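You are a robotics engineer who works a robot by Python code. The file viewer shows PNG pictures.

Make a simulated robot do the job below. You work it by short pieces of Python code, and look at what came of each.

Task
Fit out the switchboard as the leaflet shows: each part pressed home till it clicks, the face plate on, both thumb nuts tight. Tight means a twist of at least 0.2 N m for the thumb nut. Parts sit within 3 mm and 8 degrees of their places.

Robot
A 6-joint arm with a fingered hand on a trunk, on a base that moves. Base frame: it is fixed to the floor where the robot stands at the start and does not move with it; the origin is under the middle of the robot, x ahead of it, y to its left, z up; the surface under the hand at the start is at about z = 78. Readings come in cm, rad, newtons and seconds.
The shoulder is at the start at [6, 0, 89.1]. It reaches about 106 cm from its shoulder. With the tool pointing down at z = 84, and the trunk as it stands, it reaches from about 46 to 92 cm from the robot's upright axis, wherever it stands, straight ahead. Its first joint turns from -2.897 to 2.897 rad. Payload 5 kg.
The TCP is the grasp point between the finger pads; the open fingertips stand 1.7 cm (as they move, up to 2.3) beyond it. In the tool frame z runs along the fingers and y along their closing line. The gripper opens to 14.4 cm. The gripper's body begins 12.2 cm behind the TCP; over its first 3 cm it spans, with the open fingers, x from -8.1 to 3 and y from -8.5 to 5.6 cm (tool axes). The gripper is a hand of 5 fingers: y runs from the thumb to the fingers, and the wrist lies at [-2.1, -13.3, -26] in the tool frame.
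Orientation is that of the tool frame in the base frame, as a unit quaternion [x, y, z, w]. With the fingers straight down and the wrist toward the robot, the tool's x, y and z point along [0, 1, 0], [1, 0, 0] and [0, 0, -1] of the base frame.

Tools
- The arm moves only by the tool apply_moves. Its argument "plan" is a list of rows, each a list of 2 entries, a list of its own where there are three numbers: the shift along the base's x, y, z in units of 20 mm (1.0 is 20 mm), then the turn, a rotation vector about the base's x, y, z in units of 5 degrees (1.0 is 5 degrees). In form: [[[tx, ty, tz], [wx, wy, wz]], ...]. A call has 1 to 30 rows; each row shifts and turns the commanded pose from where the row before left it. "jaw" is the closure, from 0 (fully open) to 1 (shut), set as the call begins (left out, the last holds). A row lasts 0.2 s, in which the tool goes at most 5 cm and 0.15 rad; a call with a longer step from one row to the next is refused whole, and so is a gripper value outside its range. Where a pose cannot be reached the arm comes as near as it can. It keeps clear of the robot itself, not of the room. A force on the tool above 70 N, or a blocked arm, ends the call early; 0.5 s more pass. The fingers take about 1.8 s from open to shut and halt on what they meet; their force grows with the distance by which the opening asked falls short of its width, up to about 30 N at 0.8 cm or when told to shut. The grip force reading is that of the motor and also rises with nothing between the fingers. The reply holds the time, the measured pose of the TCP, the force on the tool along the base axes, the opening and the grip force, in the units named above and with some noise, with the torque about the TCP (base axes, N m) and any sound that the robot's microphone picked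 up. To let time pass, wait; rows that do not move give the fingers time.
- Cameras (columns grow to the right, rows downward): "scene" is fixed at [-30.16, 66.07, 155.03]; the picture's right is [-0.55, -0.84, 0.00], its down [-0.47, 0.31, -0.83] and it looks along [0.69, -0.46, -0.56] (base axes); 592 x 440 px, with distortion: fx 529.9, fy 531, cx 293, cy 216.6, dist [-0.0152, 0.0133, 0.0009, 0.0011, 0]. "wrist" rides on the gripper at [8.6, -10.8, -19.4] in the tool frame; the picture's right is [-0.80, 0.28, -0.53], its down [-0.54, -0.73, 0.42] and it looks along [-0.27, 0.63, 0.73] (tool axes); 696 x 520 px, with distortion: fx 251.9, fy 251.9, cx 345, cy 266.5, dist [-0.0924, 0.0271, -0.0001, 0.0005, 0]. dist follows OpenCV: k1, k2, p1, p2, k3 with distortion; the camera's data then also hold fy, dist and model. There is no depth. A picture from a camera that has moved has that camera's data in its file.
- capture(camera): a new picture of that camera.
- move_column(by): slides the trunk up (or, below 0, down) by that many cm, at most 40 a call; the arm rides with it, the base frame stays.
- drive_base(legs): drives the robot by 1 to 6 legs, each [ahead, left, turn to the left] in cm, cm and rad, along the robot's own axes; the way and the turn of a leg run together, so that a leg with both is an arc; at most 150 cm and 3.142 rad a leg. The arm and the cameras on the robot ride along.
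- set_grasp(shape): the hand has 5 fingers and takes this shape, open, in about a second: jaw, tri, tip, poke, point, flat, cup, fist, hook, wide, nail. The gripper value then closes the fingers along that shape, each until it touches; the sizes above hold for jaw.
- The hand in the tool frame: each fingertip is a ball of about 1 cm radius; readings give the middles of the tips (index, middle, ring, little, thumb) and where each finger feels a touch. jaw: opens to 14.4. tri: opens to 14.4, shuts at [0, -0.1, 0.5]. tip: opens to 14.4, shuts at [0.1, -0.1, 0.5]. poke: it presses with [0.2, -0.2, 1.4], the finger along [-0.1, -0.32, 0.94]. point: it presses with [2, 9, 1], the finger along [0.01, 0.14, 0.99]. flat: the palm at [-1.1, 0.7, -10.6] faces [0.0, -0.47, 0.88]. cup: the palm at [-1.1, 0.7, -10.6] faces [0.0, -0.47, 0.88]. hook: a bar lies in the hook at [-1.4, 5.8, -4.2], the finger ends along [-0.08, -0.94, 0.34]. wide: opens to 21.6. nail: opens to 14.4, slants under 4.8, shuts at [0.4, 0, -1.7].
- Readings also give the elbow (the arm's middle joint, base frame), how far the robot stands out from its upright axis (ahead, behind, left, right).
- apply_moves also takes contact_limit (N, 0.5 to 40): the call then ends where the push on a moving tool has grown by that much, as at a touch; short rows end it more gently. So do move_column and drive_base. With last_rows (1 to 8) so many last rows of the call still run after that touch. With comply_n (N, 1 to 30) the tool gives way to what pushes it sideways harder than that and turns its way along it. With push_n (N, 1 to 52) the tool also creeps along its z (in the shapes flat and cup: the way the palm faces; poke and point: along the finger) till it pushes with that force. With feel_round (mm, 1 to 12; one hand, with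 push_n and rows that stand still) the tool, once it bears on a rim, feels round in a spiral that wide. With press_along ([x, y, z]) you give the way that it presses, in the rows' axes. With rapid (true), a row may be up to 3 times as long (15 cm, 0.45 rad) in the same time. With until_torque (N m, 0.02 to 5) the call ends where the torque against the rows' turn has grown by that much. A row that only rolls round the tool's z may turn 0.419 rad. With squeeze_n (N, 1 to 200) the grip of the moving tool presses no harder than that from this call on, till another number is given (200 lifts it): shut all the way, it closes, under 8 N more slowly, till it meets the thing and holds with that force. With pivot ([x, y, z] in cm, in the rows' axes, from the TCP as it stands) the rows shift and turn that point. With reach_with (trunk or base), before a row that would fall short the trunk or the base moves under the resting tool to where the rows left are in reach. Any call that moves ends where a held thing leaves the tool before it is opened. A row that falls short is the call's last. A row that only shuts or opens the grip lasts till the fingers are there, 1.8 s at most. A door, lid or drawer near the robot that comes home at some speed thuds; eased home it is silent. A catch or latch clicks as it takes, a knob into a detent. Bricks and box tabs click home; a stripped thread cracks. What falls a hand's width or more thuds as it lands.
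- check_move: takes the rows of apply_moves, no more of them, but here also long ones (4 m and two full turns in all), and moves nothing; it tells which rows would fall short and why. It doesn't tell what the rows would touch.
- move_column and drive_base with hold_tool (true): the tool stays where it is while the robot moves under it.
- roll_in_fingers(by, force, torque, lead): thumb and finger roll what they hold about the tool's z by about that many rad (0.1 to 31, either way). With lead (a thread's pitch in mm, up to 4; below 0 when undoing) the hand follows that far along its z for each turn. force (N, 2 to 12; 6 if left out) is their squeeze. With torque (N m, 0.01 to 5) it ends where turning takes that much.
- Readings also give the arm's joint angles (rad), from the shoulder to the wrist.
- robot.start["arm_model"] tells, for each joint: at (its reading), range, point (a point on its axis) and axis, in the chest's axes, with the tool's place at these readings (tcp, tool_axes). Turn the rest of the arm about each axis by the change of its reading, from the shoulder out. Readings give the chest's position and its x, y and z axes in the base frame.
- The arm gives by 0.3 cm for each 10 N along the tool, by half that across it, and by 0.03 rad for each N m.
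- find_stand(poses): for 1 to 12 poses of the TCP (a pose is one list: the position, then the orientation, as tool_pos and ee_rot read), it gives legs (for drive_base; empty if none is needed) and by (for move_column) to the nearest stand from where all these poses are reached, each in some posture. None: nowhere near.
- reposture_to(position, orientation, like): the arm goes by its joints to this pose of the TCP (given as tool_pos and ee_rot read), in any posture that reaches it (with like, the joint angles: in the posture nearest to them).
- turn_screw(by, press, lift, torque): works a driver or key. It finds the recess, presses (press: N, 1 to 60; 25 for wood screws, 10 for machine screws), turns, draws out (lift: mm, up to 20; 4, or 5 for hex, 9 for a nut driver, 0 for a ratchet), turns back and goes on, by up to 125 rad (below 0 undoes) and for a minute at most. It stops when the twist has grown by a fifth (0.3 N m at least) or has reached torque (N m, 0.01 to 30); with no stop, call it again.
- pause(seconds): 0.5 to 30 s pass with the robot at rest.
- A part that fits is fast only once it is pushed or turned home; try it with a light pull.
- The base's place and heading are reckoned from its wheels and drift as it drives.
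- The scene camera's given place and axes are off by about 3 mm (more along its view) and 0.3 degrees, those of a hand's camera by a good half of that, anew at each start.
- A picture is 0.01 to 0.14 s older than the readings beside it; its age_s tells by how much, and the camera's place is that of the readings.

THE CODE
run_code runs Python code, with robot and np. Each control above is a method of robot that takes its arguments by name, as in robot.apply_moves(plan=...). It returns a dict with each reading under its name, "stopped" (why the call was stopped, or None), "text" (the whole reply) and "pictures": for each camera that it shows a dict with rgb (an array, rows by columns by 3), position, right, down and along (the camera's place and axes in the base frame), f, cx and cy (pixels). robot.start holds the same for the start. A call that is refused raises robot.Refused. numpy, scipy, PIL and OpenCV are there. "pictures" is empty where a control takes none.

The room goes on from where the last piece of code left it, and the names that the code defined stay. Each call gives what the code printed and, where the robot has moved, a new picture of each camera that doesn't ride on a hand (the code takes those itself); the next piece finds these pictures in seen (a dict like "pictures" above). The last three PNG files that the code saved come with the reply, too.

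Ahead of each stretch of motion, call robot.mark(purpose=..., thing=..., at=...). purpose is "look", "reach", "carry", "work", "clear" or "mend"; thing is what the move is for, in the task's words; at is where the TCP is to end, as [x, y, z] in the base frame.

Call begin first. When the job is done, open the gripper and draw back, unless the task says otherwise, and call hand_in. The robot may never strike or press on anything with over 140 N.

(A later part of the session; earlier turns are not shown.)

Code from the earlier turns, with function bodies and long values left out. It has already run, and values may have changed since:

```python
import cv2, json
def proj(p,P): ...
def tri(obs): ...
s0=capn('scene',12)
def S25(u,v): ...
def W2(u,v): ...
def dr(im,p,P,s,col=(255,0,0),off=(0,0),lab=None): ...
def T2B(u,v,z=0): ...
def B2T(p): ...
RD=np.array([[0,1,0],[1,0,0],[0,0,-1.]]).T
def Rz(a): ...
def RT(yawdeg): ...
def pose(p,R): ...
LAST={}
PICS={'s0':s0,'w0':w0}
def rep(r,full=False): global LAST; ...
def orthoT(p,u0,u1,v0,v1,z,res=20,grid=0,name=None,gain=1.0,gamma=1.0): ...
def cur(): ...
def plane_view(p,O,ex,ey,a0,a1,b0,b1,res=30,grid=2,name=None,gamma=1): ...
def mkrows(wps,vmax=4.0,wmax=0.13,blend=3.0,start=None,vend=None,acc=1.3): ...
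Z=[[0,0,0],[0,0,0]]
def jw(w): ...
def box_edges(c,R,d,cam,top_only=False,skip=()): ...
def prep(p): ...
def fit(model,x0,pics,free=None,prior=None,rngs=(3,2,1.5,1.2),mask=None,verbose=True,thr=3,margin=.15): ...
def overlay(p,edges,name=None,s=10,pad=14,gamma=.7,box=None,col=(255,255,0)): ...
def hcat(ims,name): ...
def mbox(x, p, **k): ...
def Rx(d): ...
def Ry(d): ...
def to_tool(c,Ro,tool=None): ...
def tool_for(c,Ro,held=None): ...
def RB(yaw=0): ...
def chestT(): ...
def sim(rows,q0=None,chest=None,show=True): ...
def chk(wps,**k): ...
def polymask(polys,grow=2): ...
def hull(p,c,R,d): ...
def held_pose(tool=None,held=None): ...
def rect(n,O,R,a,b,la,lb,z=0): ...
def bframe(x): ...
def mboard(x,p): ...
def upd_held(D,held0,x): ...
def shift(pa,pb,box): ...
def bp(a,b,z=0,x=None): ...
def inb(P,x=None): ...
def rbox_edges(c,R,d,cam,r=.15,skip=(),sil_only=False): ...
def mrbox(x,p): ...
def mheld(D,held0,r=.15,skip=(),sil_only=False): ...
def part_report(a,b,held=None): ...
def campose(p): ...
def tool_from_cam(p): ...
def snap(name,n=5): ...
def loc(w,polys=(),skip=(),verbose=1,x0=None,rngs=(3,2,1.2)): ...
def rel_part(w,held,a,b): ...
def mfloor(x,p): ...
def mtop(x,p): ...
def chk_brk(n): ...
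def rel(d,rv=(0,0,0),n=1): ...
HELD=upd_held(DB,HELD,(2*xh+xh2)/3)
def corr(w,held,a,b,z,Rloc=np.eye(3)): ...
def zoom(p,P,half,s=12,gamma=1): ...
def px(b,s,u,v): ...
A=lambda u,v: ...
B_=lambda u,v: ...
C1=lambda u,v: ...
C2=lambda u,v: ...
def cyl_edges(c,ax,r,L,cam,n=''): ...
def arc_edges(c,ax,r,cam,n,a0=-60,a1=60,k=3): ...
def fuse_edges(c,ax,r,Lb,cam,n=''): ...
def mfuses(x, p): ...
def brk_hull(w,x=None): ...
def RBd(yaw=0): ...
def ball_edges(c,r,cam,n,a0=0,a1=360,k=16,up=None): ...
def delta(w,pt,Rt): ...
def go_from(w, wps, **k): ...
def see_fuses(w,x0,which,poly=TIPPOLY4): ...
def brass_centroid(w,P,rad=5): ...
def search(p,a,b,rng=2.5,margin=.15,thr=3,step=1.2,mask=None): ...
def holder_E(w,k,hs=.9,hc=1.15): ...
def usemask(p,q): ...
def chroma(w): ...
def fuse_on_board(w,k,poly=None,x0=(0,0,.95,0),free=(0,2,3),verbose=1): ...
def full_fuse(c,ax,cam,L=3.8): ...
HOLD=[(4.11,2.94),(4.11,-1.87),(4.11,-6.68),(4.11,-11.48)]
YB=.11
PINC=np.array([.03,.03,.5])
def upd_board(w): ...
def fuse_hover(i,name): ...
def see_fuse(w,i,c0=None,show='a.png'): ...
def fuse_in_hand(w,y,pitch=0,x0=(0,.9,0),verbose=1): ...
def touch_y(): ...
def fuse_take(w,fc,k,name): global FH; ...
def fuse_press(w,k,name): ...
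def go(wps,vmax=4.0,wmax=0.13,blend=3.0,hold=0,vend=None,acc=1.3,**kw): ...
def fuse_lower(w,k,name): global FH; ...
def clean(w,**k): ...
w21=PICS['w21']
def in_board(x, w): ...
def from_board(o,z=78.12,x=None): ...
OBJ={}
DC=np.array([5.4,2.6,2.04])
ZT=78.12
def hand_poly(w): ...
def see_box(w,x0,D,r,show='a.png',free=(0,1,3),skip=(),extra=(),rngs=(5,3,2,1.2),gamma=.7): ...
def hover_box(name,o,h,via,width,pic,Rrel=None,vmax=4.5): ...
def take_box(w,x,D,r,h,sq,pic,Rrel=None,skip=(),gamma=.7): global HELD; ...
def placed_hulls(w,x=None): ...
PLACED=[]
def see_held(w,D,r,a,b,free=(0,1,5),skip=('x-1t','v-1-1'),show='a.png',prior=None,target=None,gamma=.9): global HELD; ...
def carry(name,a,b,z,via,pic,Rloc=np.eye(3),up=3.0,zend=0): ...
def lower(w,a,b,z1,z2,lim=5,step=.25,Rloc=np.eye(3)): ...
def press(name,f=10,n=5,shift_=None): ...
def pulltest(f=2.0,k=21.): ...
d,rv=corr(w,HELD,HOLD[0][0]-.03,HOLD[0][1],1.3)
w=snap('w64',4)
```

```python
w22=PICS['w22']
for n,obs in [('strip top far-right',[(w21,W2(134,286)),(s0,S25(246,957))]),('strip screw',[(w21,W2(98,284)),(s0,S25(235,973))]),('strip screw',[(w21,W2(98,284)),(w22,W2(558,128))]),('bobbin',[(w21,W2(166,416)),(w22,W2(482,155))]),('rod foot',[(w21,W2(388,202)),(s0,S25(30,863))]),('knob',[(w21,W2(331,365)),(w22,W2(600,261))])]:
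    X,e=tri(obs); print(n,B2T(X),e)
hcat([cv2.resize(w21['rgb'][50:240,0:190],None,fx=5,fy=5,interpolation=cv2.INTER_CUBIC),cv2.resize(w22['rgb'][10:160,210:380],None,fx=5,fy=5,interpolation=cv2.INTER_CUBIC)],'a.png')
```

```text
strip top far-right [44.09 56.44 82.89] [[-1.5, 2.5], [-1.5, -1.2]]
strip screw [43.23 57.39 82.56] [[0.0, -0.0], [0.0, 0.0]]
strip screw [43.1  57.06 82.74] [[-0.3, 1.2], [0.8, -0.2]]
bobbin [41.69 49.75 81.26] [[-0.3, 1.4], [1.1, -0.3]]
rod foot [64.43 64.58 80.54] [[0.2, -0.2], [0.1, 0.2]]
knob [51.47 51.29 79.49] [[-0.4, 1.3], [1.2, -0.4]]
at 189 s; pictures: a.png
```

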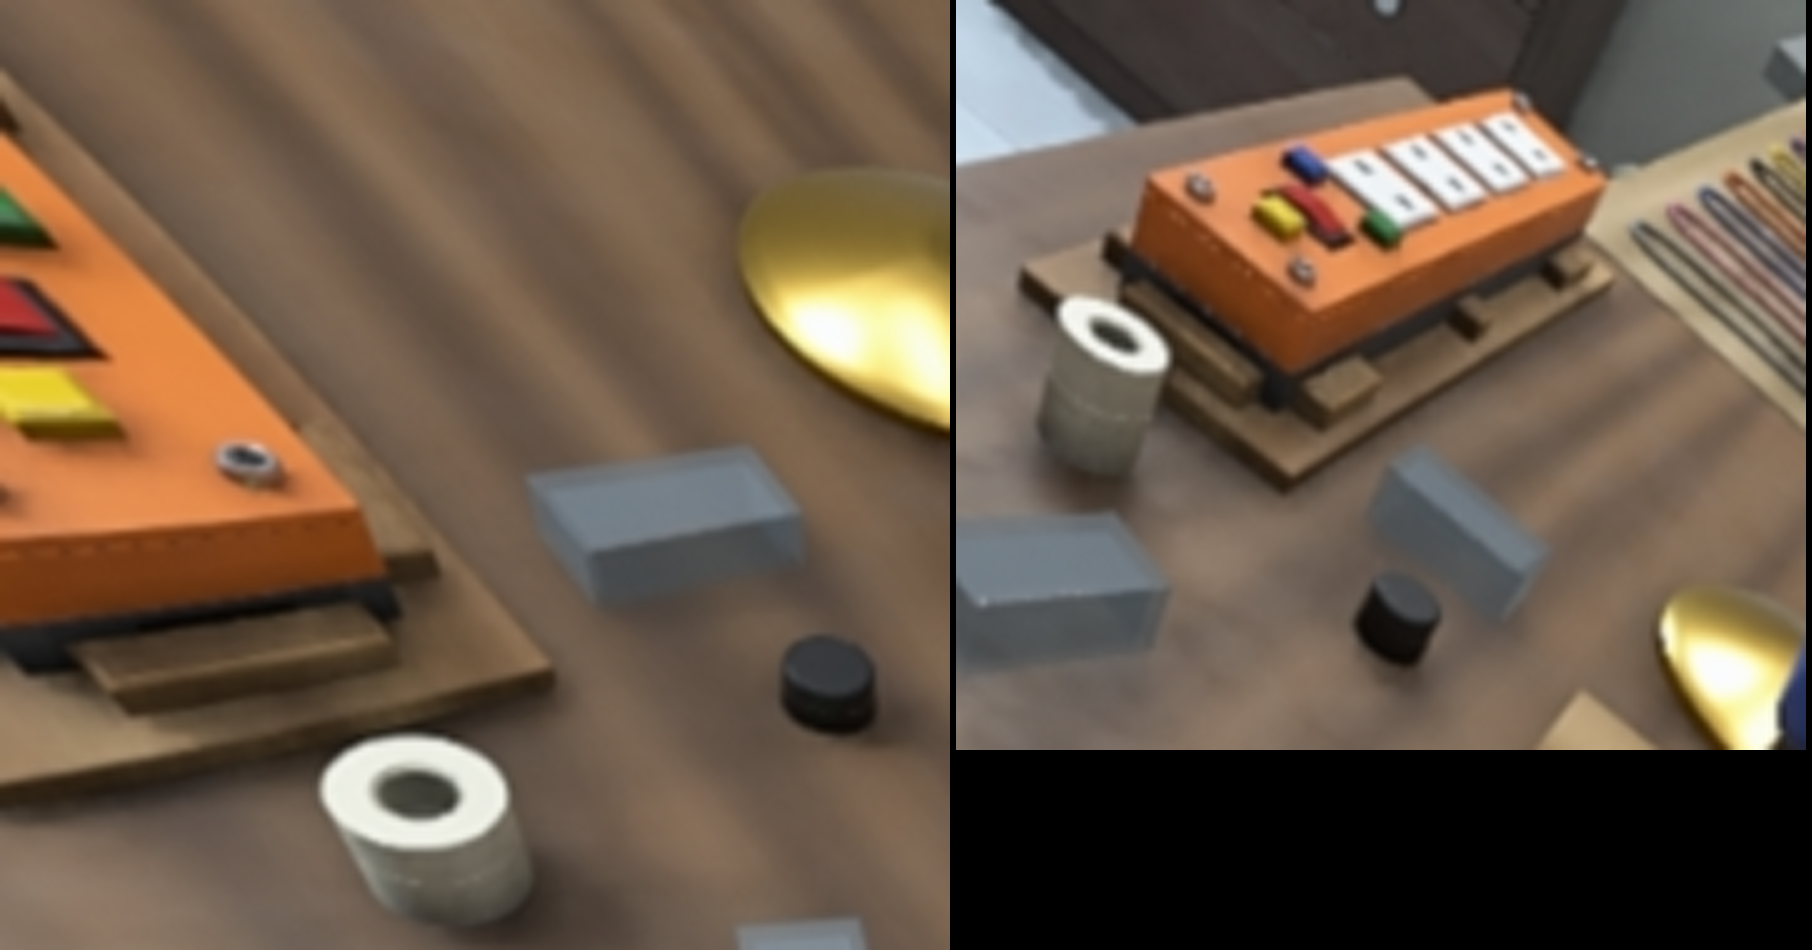

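```python
PLACED.append((*HOLD[0],DC))
def release(name,width):
    p,R=cur(); robot.mark(purpose='clear',thing=name,at=(p+[0,0,4]).tolist())
    fz=max(0,LAST['wrist_force'][2])
    return rep(robot.apply_moves(plan=rel([0,0,fz/22],n=1)+[Z]*2,jaw=jw(width),squeeze_n=200))
release('fuse cover',6.0)
p,R=cur(); RX90=Rz(np.pi/2)@RD
w,x0=hover_box('fuse cover',OBJ['cov2'],4.3,[(p+[0,0,7],R),(T2B(47,38,89.5),RT(55))],6.0,'w65',Rrel=RX90)
xc=see_box(w,x0,DC,.04)
```

```text
t190.5 B [44.38 23.34 82.35] T [47.02 17.43 82.35] F [0.0, -0.2, 0.9] M [0.0, -0.02, -0.01] w 5.95 g 0.1 | mean force: [-0.31, -0.21, 0.49] ; joints allow a turn about the tool's z of: [3.316, -0.175]
t194.9 B [43.03 63.33 82.96] T [50.83 57.26 82.96] F [0.8, 0.2, -0.3] M [0.06, 0.04, 0.01] w 6.04 g 0.1 | joints allow a turn about the tool's z of: [1.92, -0.349]
fit [50.835, 57.112, 78.12, -0.841, 5.4, 2.6, 2.04, 0.04] rms 0.26 med 0.18 n 121
{(0, 'x-1b'): (0.06, 13), (0, 'y-1b'): (-0.43, 22), (0, 'x-1t'): (0.06, 14), (0, 'y-1t'): (0.21, 25), (0, 'v-1-1'): (-0.03, 5), (0, 'v-1+1'): (-0.18, 5), (0, 'x+1t'): (-0.05, 9), (0, 'y+1t'): (0.06, 28)}
in tool [ 0.07 -0.16  4.81] yaw err [ 0.22 -0.57 89.72]
at 195 s; pictures: scene, a.png
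```

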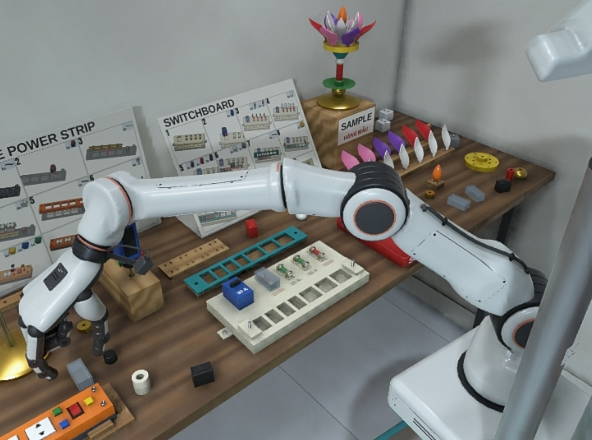

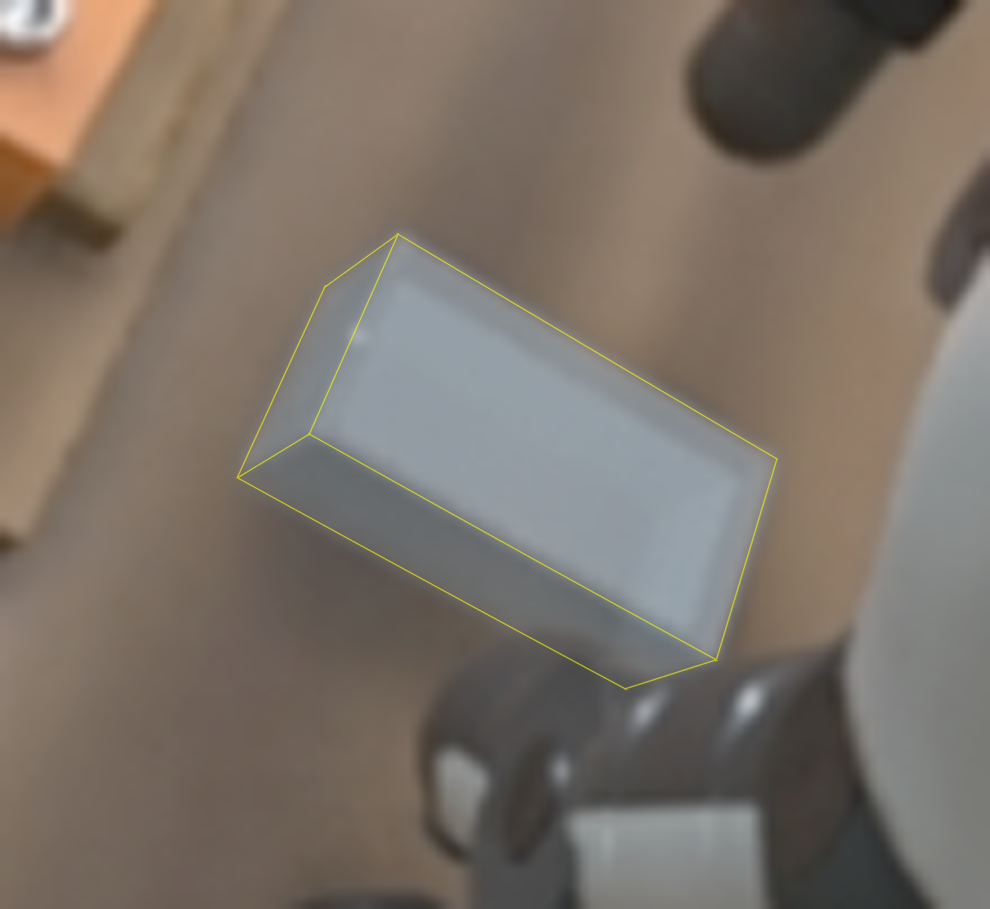

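```python
def take_box(w,x,D,r,h,sq,pic,Rrel=None,skip=(),gamma=.7,width=None):
    global HELD
    Rt=RB(x[3])@(RD if Rrel is None else Rrel); d,rv=delta(w,T2B(x[0],x[1],x[2]+h)-Rt@PINC,Rt)
    n=max(2,int(abs(d[2])/.9)); kw={} if width is None else dict(jaw=jw(width))
    rep(robot.apply_moves(plan=rel(d*[1,1,.3],rv,1)+rel(d*[0,0,.7],n=n),contact_limit=3,**kw))
    assert LAST['stopped'] is None,LAST['stopped']
    rep(robot.apply_moves(plan=[Z],jaw=1.0,squeeze_n=sq))
    w=snap(pic); x=see_box(w,x,D,r,skip=skip,gamma=gamma)
    HELD=to_tool(T2B(*x[:3]),RB(x[3]),w['tool']); print('HELD',HELD[0],'touch y',touch_y()+YB)
    return w,x
w,xc=take_box(w,xc,DC,.04,1.58,15,'w66',Rrel=RX90,width=3.2)
```

```text
t196.6 B [43.01 63.15 80.12] T [50.79 57.08 80.12] F [-0.3, 0.0, -0.8] M [0.02, -0.03, -0.03] w 3.54 g 0.2 | joints allow a turn about the tool's z of: [1.92, -0.349]
t197.7 B [43.04 63.15 80.1 ] T [50.81 57.08 80.1 ] F [-0.2, 1.2, 0.3] M [-0.03, 0.02, -0.01] w 2.67 g 15.1 | mean force: [0.18, 0.12, 0.03] ; touch: [[0.15, 1.26, 0.49], -, -, -, [0.09, -1.27, 0.42]] ; joints allow a turn about the tool's z of: [1.92, -0.349]
fit [50.834, 57.074, 78.12, -0.875, 5.4, 2.6, 2.04, 0.04] rms 0.27 med 0.17 n 87
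{(0, 'x-1b'): (0.01, 14), (0, 'y-1b'): (-0.53, 9), (0, 'x-1t'): (0.08, 14), (0, 'y-1t'): (0.22, 9), (0, 'v-1-1'): (-0.01, 5), (0, 'v-1+1'): (-0.17, 6), (0, 'y+1t'): (0.07, 30)}
in tool [0.07 0.06 2.12] yaw err [ 0.26  0.12 89.69]
HELD [0.07 0.06 2.12] touch y 0.105
at 198 s; pictures: scene, a.png
```

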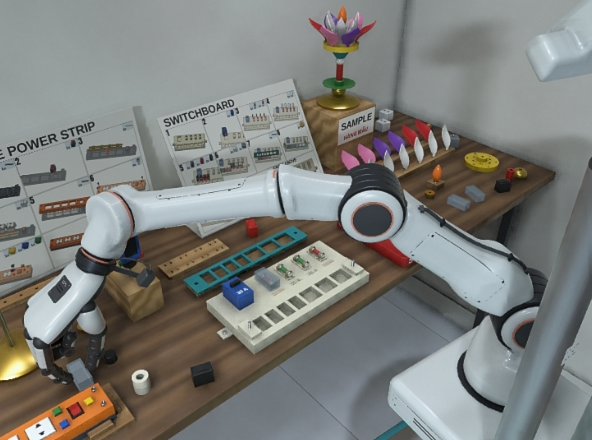

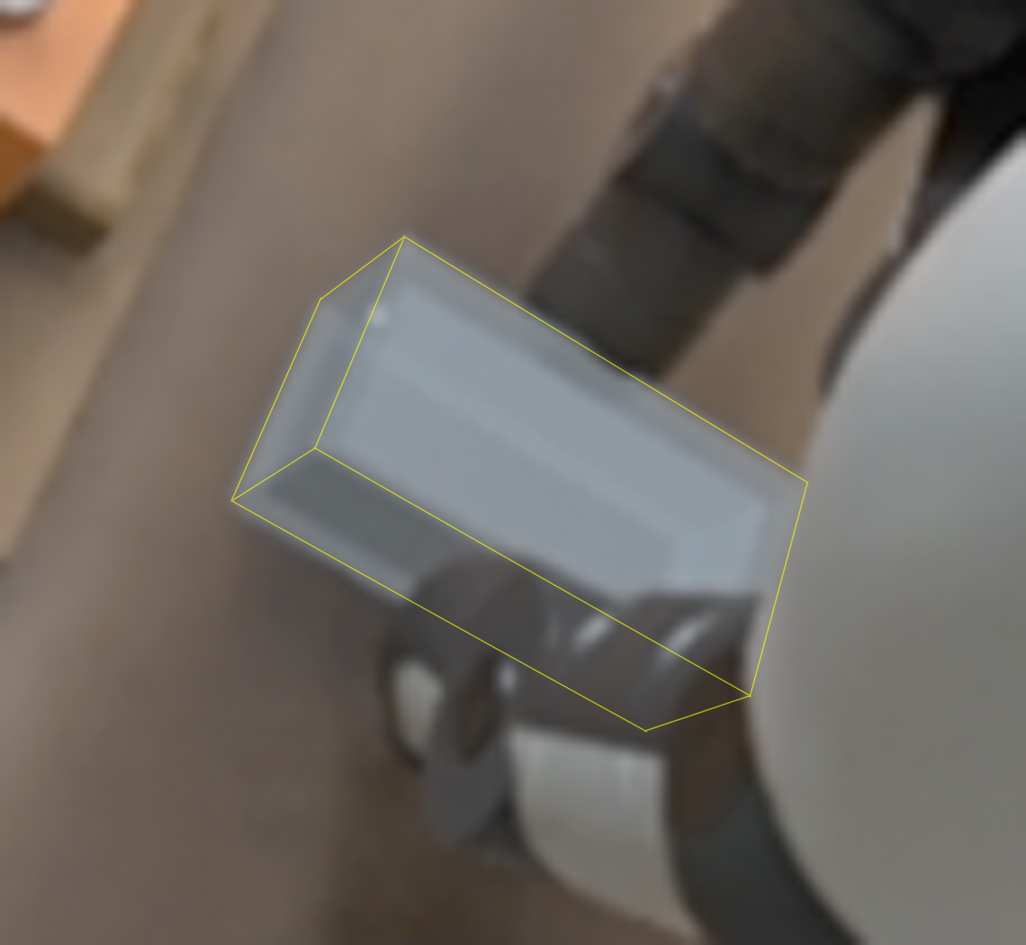

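```python
p,R=cur()
w=carry('fuse cover',*HOLD[3],1.8,[(p+T2B(-.5,0,8),R),(T2B(48,45,89),None),(T2B(47.5,14,89),None)],'w67')
see_held(w,DC,.04,*HOLD[3],target=(4.7,1.95,.4),skip=('x+1t',),free=(0,1,4,5),prior={4:(0,1.5)});
```

```text
t202.4 B [46.49  9.06 84.35] T [47.27  3.   84.35] F [-1.4, -0.4, 0.3] M [0.03, -0.01, 0.0] w 2.56 g 15.0 | touch: [[0.08, 1.35, 0.49], -, -, -, [-0.04, -1.35, 0.33]] ; joints allow a turn about the tool's z of: [1.222, -0.698]
board seen [42.983, 14.657, 80.533, 0.238]
fit [0.067, 0.054, 0.0, 0.0, 0.184, 0.638] rms 0.31 med 0.12 n 75
{(0, 'x-1b'): (-0.0, 11), (0, 'y-1b'): (-1.09, 1), (0, 'x-1t'): (0.06, 15), (0, 'y-1t'): (0.04, 8), (0, 'v-1-1'): (0.06, 6), (0, 'v-1+1'): (-0.05, 5), (0, 'y+1t'): (0.04, 29)}
part-target [ 0.26 -0.16  1.86] rot [-0.24  0.    0.49]
touch y 0.11 cam y 0.11
at 202 s; pictures: scene, a.png
```

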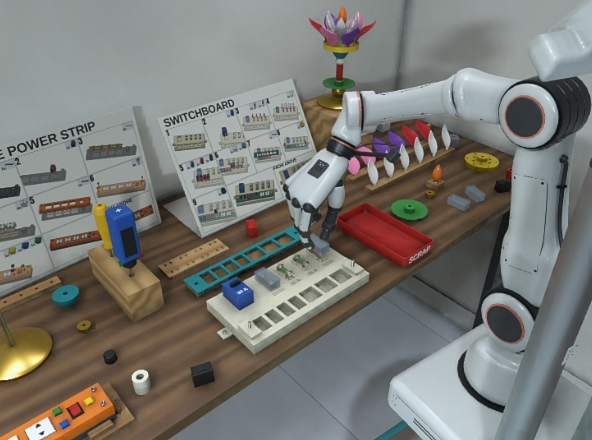

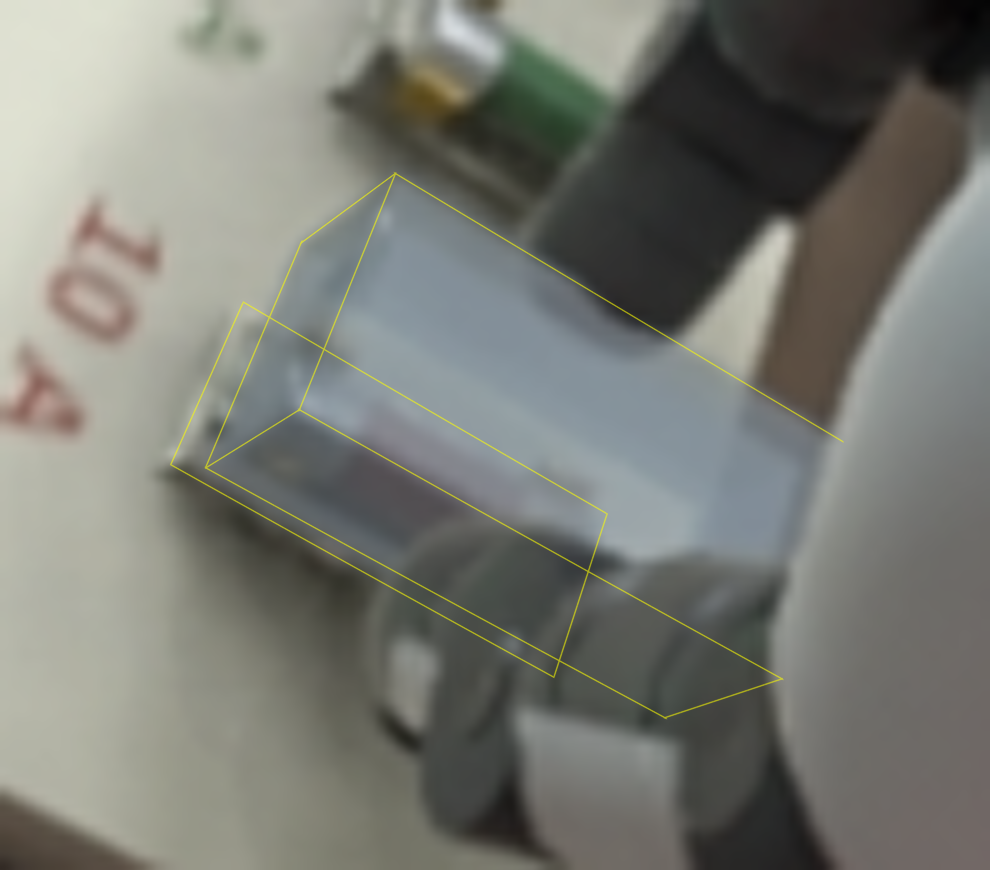

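```python
import inspect
w=PICS['w67']
d,rv=corr(w,HELD,*HOLD[3],1.45); print(d,rv)
robot.mark(purpose='carry',thing='fuse cover',at=(cur()[0]+d-[0,0,1.45]).tolist())
rep(robot.apply_moves(plan=rel(d,rv,2),contact_limit=5))
w=snap('w68')
see_held(w,DC,.05,*HOLD[3],skip=('x+1t',),target=(5.4,2.6,0))
```

```text
[-0.28  0.11 -0.41] [ 0.24  0.03 -0.49]
t203.1 B [46.27  9.11 84.05] T [47.06  3.07 84.05] F [0.0, 0.7, 0.0] M [-0.03, -0.04, -0.02] w 2.56 g 14.7 | touch: [[0.11, 1.27, 0.45], -, -, -, [0.05, -1.34, 0.37]] ; joints allow a turn about the tool's z of: [1.222, -0.698]
board seen [43.001, 14.706, 80.398, 0.161]
fit [-0.016, -0.002, 0.0, 0.0, 0.0, 0.143] rms 0.35 med 0.19 n 84
{(0, 'x-1b'): (0.51, 14), (0, 'y-1b'): (-0.37, 8), (0, 'x-1t'): (-0.17, 15), (0, 'y-1t'): (0.07, 8), (0, 'v-1-1'): (-0.06, 5), (0, 'v-1+1'): (-0.17, 6), (0, 'y+1t'): (0.19, 28)}
part-target [-0.05  0.03  1.5 ] rot [-0.27  0.01  0.64]
touch y 0.07 cam y 0.11
at 203 s; pictures: scene, a.png
```

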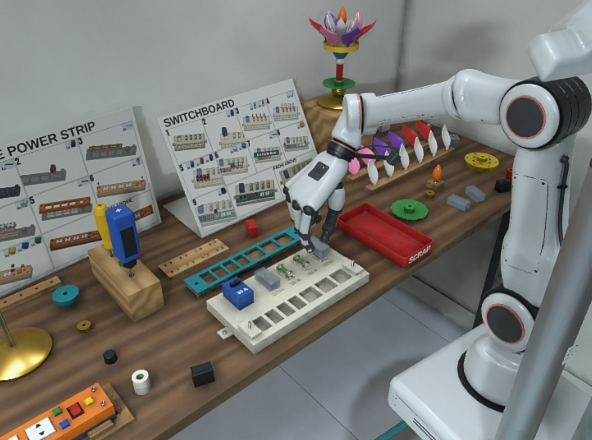

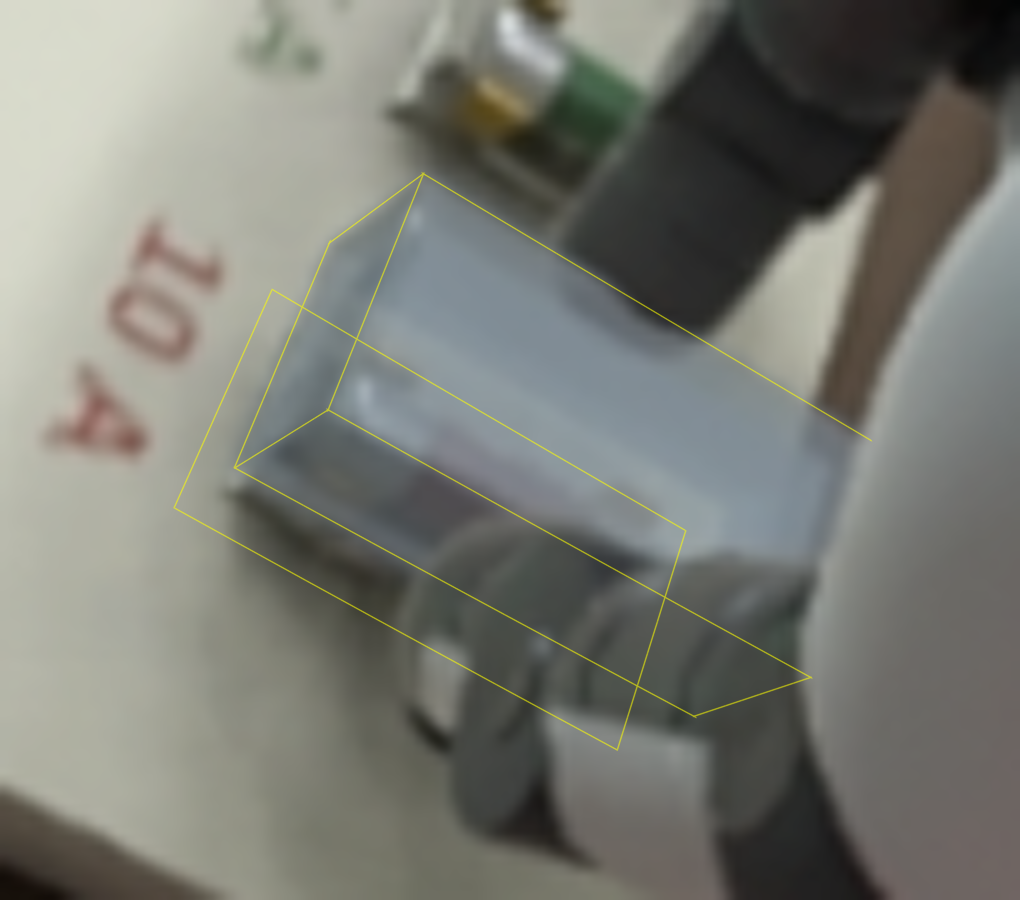

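```python
d,rv=corr(w,HELD,*HOLD[3],1.5); print(d,rv)
robot.mark(purpose='work',thing='fuse cover',at=(cur()[0]+[d[0],d[1],-1.5]).tolist())
rep(robot.apply_moves(plan=rel([d[0],d[1],0],[0,0,rv[2]],1)+[Z]*7,push_n=10,press_along=[0,0,-1]))
w=snap('w69')
see_held(w,DC,.05,*HOLD[3],skip=('x+1t',),target=(5.4,2.6,0))
```

```text
[ 0.05 -0.03  0.  ] [ 0.27  0.03 -0.64]
t204.8 B [46.44  9.2  82.53] T [47.24  3.14 82.53] F [-1.2, -0.8, 10.8] M [-0.01, 0.0, 0.02] w 2.63 g 15.2 | mean force: [-0.77, -0.09, 4.83] ; touch: [[0.2, 1.31, 0.46], -, -, -, [0.0, -1.27, 0.4]] ; joints allow a turn about the tool's z of: [1.047, -0.698] ; heard: snap
board seen [43.012, 14.596, 80.361, 0.193]
fit [0.018, 0.05, 0.0, 0.0, 0.0, 0.265] rms 0.38 med 0.29 n 82
{(0, 'x-1b'): (0.2, 14), (0, 'y-1b'): (-0.51, 8), (0, 'x-1t'): (-0.17, 14), (0, 'y-1t'): (0.35, 9), (0, 'v-1-1'): (0.03, 4), (0, 'v-1+1'): (-0.03, 6), (0, 'y+1t'): (0.08, 27)}
part-target [ 0.    0.06 -0.05] rot [0.05 0.11 0.04]
touch y 0.13 cam y 0.16
at 205 s; pictures: scene, a.png
```

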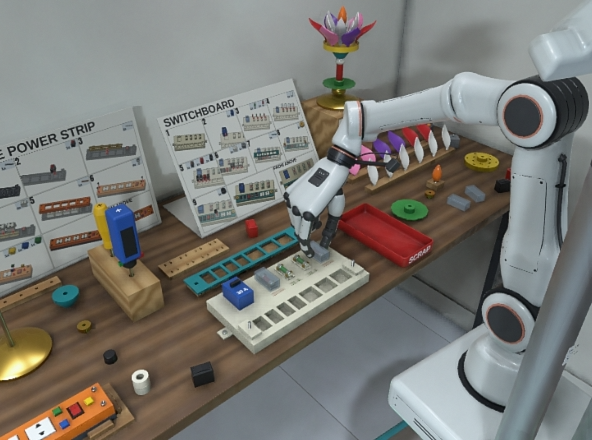

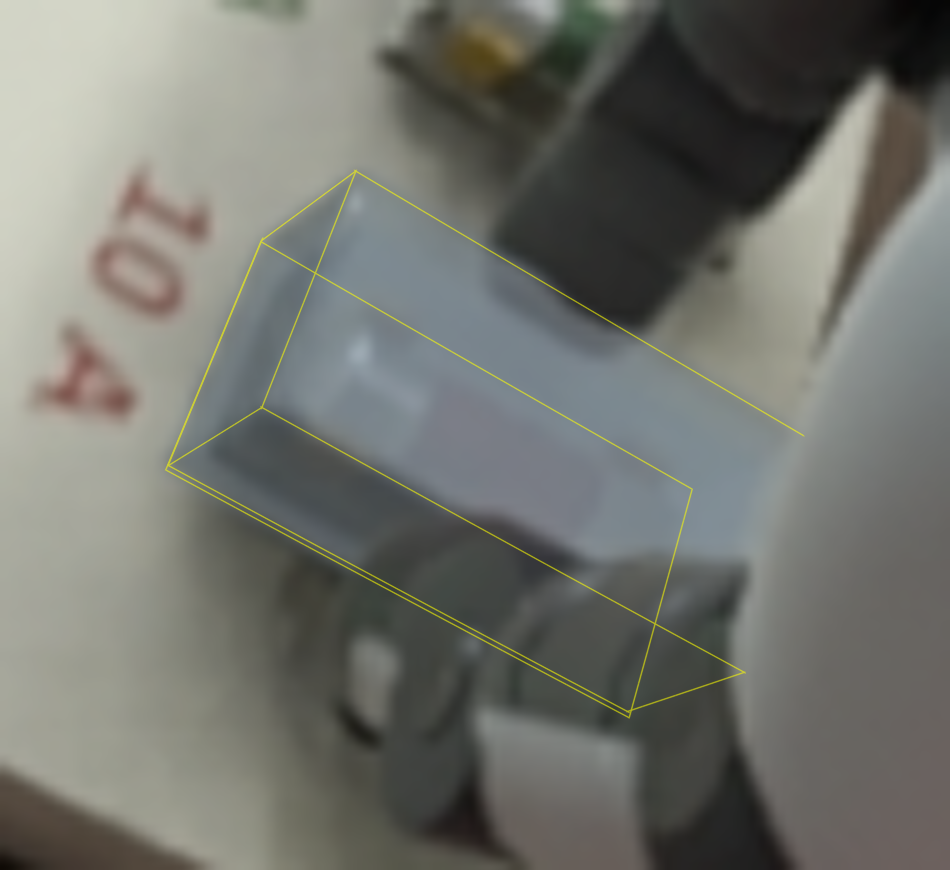

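```python
PLACED.append((*HOLD[3],DC))
release('fuse cover',3.3)
p,R=cur()
x3=from_board(OBJ['cov3']); print(x3)
robot.mark(purpose='reach',thing='fuse cover',at=T2B(x3[0],x3[1],ZT+2.1).tolist())
go([(p+[0,0,3.0],R)],vmax=3,vend=3)
w,x0=hover_box('fuse cover',OBJ['cov3'],4.2,[(T2B(46,-5,89),RT(65)),(T2B(42,-32,89),RT(10))],7.6,'w70')
x=see_box(w,x0,DC,.05)
```

```text
t205.9 B [46.35  9.19 82.63] T [47.15  3.14 82.63] F [-0.8, -0.5, 0.0] M [0.01, 0.0, 0.0] w 3.2 g 0.1 | mean force: [-0.63, 0.02, 0.42] ; joints allow a turn about the tool's z of: [1.047, -0.698]
[ 40.25 -42.31  78.12   3.46]
t206.8 B [46.29  8.96 85.69] T [47.06  2.92 85.69] F [0.8, -0.1, 0.1] M [0.0, 0.03, 0.0] w 3.08 g 0.1 | joints allow a turn about the tool's z of: [1.222, -0.698]
t211.1 B [ 45.39 -36.73  82.7 ] T [ 40.28 -42.27  82.7 ] F [0.0, 0.7, 1.0] M [0.0, 0.02, -0.01] w 7.34 g 0.0 | joints allow a turn about the tool's z of: [0.698, -1.222]
fit [40.458, -42.319, 78.12, 3.704, 5.4, 2.6, 2.04, 0.05] rms 0.22 med 0.17 n 131
{(0, 'x-1b'): (0.17, 10), (0, 'x-1t'): (0.04, 12), (0, 'y-1t'): (-0.3, 28), (0, 'v-1+1'): (-0.1, 5), (0, 'y+1b'): (0.09, 28), (0, 'x+1t'): (-0.32, 13), (0, 'y+1t'): (0.17, 29), (0, 'v+1+1'): (-0.09, 6)}
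in tool [-0.15  0.06  4.66] yaw err [ 0.12 -0.13 -0.44]
at 211 s; pictures: scene, a.png
```

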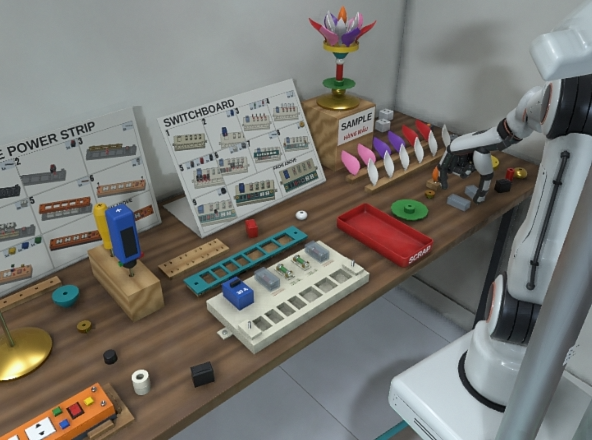

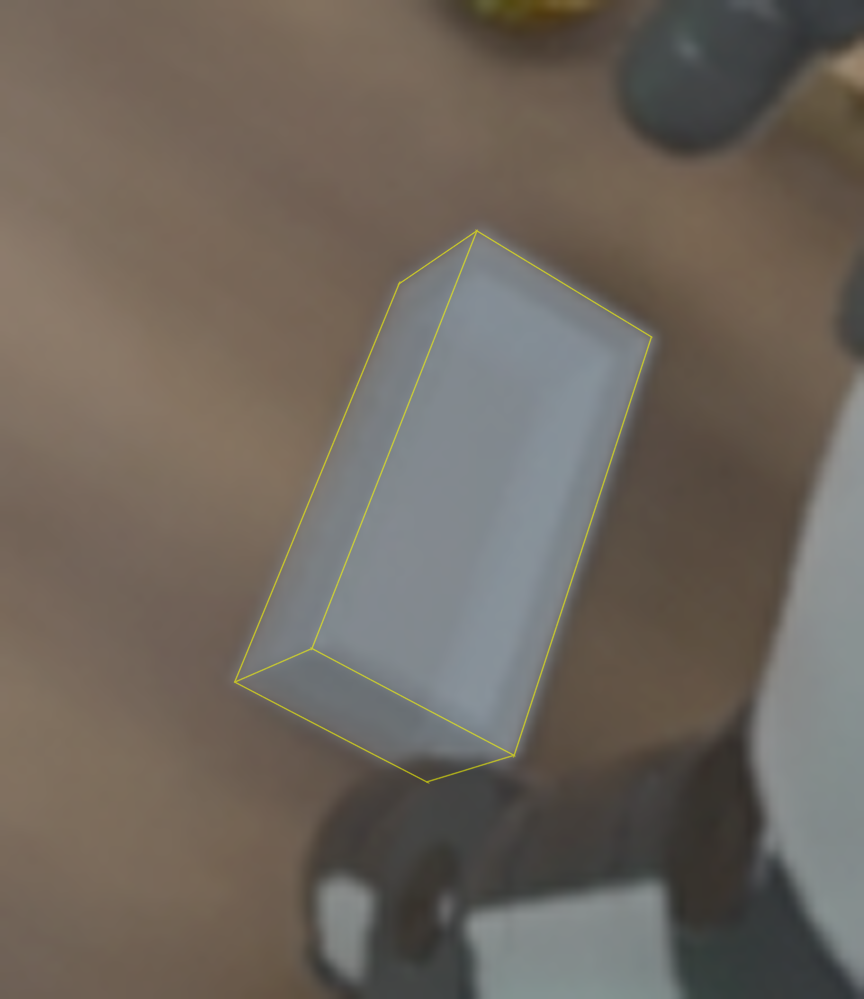

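```python
w,x=take_box(w,x,DC,.05,1.58,14,'w71',width=6.4)
```

```text
t213.1 B [ 45.55 -36.78  80.28] T [ 40.43 -42.34  80.28] F [-0.2, 0.1, 0.2] M [0.02, 0.0, -0.04] w 6.3 g 0.0 | joints allow a turn about the tool's z of: [0.524, -1.222]
t214.6 B [ 45.56 -36.78  80.28] T [ 40.44 -42.34  80.28] F [0.5, -0.1, -0.4] M [0.01, -0.02, -0.04] w 5.06 g 14.2 | mean force: [-0.02, 0.05, 0.37] ; touch: [[0.1, 2.79, 0.46], -, -, -, [0.07, -2.61, 0.38]] ; joints allow a turn about the tool's z of: [0.524, -1.222]
fit [40.502, -42.325, 78.12, 4.233, 5.4, 2.6, 2.04, 0.05] rms 0.33 med 0.20 n 113
{(0, 'x-1b'): (0.58, 2), (0, 'x-1t'): (0.7, 1), (0, 'y-1t'): (-0.55, 25), (0, 'v-1+1'): (-0.43, 5), (0, 'y+1b'): (0.19, 29), (0, 'x+1t'): (-0.3, 14), (0, 'y+1t'): (0.19, 30), (0, 'v+1+1'): (0.08, 7)}
in tool [-0.03  0.26  2.13] yaw err [-0.22  0.3  -0.45]
HELD [-0.03  0.26  2.13] touch y 0.20000000000000007
at 215 s; pictures: scene, a.png
```

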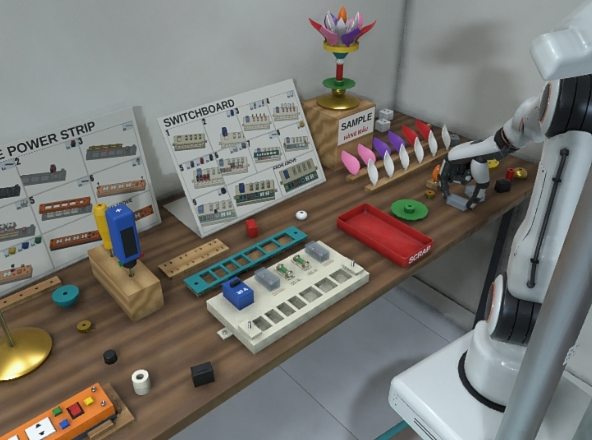

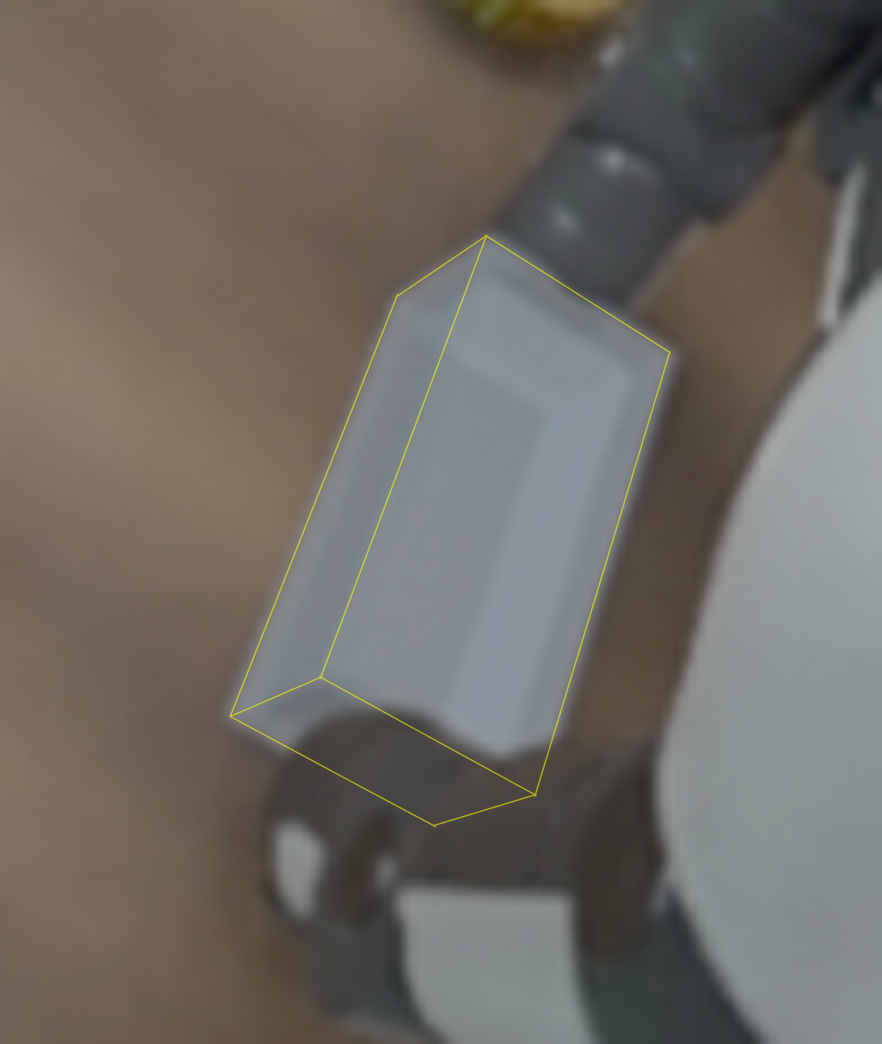

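```python
p,R=cur()
w=carry('fuse cover',*HOLD[1],1.6,[(p+[0,0,6],R),(T2B(44,-22,89.5),None)],'w72')
see_held(w,DC,.05,*HOLD[1],skip=('x-1t','x-1b'),target=(5.4,2.6,0))
```

```text
t219.1 B [44.74 18.73 84.03] T [46.78 12.81 84.03] F [0.3, -0.3, -0.4] M [0.01, -0.03, 0.0] w 4.79 g 14.3 | touch: [[-0.05, 2.97, 0.57], -, -, -, [0.04, -2.5, 0.39]] ; joints allow a turn about the tool's z of: [3.491, -0.175]
board seen [43.118, 14.476, 80.4, 0.165]
fit [0.049, -0.025, 0.0, 0.0, 0.0, -1.755] rms 0.38 med 0.21 n 107
{(0, 'y-1t'): (0.01, 24), (0, 'v-1+1'): (0.14, 5), (0, 'y+1b'): (-0.17, 27), (0, 'x+1t'): (-0.16, 14), (0, 'y+1t'): (0.08, 30), (0, 'v+1+1'): (-0.02, 7)}
part-target [-0.07 -0.04  1.53] rot [ 0.33 -0.06 -1.36]
touch y 0.35 cam y 0.3
at 219 s; pictures: scene, a.png
```

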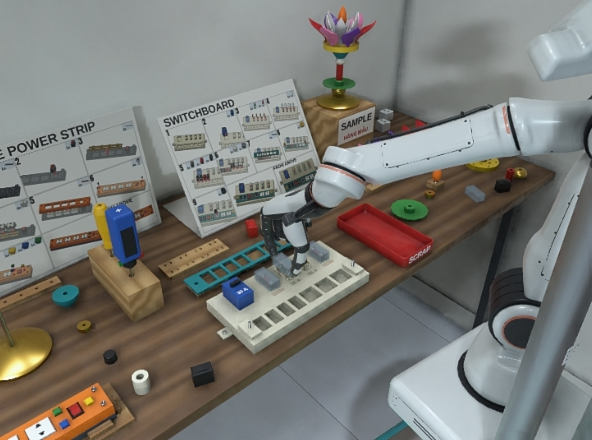

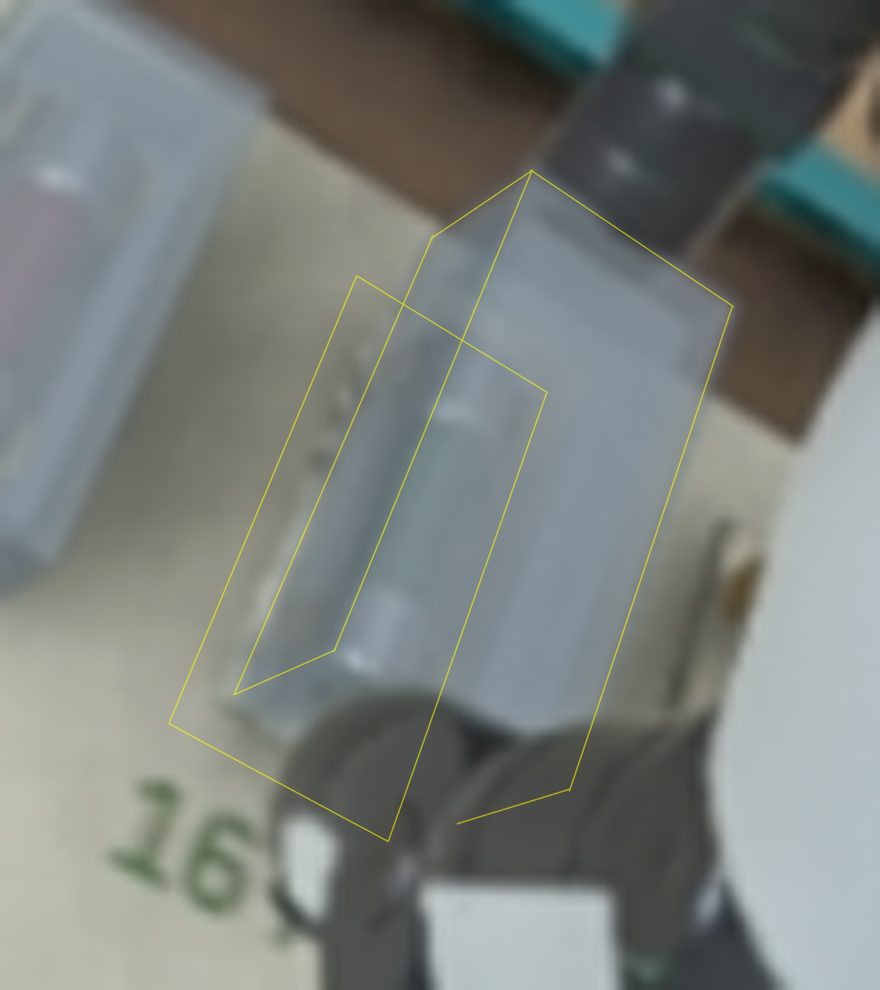

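```python
H0=HELD
for free in [(0,1,4,5),(0,1,3,4,5),(0,1,2,4,5),(0,1,2,3,4,5)]:
    HELD=H0
    see_held(w,DC,.05,*HOLD[1],free=free,skip=('x-1t',),target=(5.4,2.6,0),show='b.png')
HELD=H0
overlay(w,[],'c.png',s=10,pad=16,gamma=.9,box=None) if False else None
q=clean(w); 
E=mheld(DC,HELD,.05)(np.zeros(6),w)
uv=np.array([proj(w,e[1]) for e in E]) if False else None
print(E[0])
```

```text
board seen [43.118, 14.476, 80.401, 0.164]
fit [-0.139, -0.002, 0.0, 0.0, -4.979, 1.943] rms 0.39 med 0.20 n 112
{(0, 'x-1b'): (0.32, 3), (0, 'y-1t'): (-0.03, 24), (0, 'v-1+1'): (0.36, 4), (0, 'y+1b'): (-0.17, 29), (0, 'x+1t'): (-0.18, 14), (0, 'y+1t'): (0.09, 32), (0, 'v+1+1'): (-0.12, 6)}
part-target [-0.06 -0.04  1.54] rot [ 0.27 -5.04  0.57]
touch y 0.35 cam y 0.16
board seen [43.118, 14.476, 80.401, 0.164]
fit [-0.136, -0.003, 0.0, -0.716, -5.001, 1.776] rms 0.36 med 0.15 n 110
{(0, 'x-1b'): (0.35, 3), (0, 'y-1t'): (0.08, 24), (0, 'v-1+1'): (0.38, 4), (0, 'y+1b'): (-0.03, 28), (0, 'x+1t'): (-0.14, 14), (0, 'y+1t'): (0.06, 31), (0, 'v+1+1'): (-0.04, 6)}
part-target [-0.06 -0.06  1.54] rot [-0.45 -5.05  0.4 ]
touch y 0.35 cam y 0.17
board seen [43.118, 14.476, 80.401, 0.164]
fit [-0.177, 0.029, 0.08, 0.0, -4.235, 1.608] rms 0.38 med 0.21 n 111
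{(0, 'x-1b'): (0.2, 3), (0, 'y-1t'): (0.07, 24), (0, 'v-1+1'): (0.39, 4), (0, 'y+1b'): (-0.23, 29), (0, 'x+1t'): (-0.2, 14), (0, 'y+1t'): (0.1, 31), (0, 'v+1+1'): (-0.1, 6)}
part-target [-0.12 -0.01  1.61] rot [ 0.28 -4.3   0.24]
touch y 0.35 cam y 0.13
board seen [43.118, 14.476, 80.401, 0.164]
fit [-0.174, 0.029, 0.084, -0.646, -4.201, 1.48] rms 0.37 med 0.18 n 111
{(0, 'x-1b'): (0.18, 3), (0, 'y-1t'): (0.14, 24), (0, 'v-1+1'): (0.4, 4), (0, 'y+1b'): (-0.02, 29), (0, 'x+1t'): (-0.17, 14), (0, 'y+1t'): (0.07, 31), (0, 'v+1+1'): (-0.04, 6)}
part-target [-0.12 -0.03  1.62] rot [-0.37 -4.25  0.11]
touch y 0.35 cam y 0.14
('x-1b', array([42.61, 16.96, 81.95]), array([42.33, 19.55, 81.97]))
at 219 s; pictures: b.png
```

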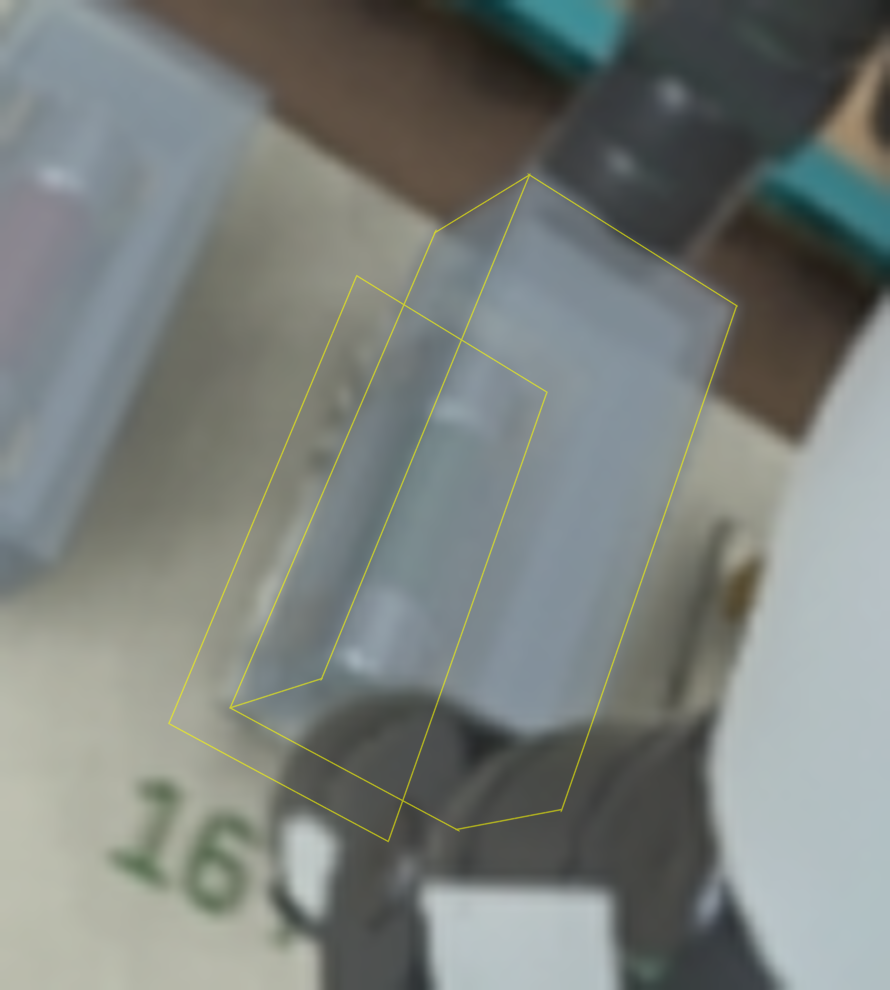

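```python
from PIL import Image
import cv2
def crop(p,box,s=9,gamma=.8):
    im=p['rgb'][box[1]:box[3],box[0]:box[2]].astype(np.float32)
    im=255*(im/255)**gamma
    return cv2.resize(im,None,fx=s,fy=s,interpolation=cv2.INTER_CUBIC).clip(0,255).astype(np.uint8)
c,Ro=held_pose(w['tool']); print(proj(w,c))
u,v=proj(w,c).ravel().astype(int)
bx=(u-40,v-60,u+45,v+45)
Image.fromarray(np.hstack([crop(PICS['w71'],bx,8),crop(PICS['w72'],bx,8)])).save('c.png')
print(PICS['w71']['tips'],PICS['w72']['tips'])
```

```text
[[330.88 324.23]]
[[ 0.06  3.51  0.52]
 [-1.22 -0.59 -7.59]
 [-3.55 -0.97 -8.56]
 [-5.15 -0.97 -9.56]
 [-0.03 -3.39  0.41]] [[ -0.02   3.65   0.54]
 [ -1.15  -0.29  -8.4 ]
 [ -3.44  -0.52  -9.29]
 [ -5.19  -0.82 -10.12]
 [ -0.03  -3.39   0.41]]
at 219 s; pictures: c.png
```

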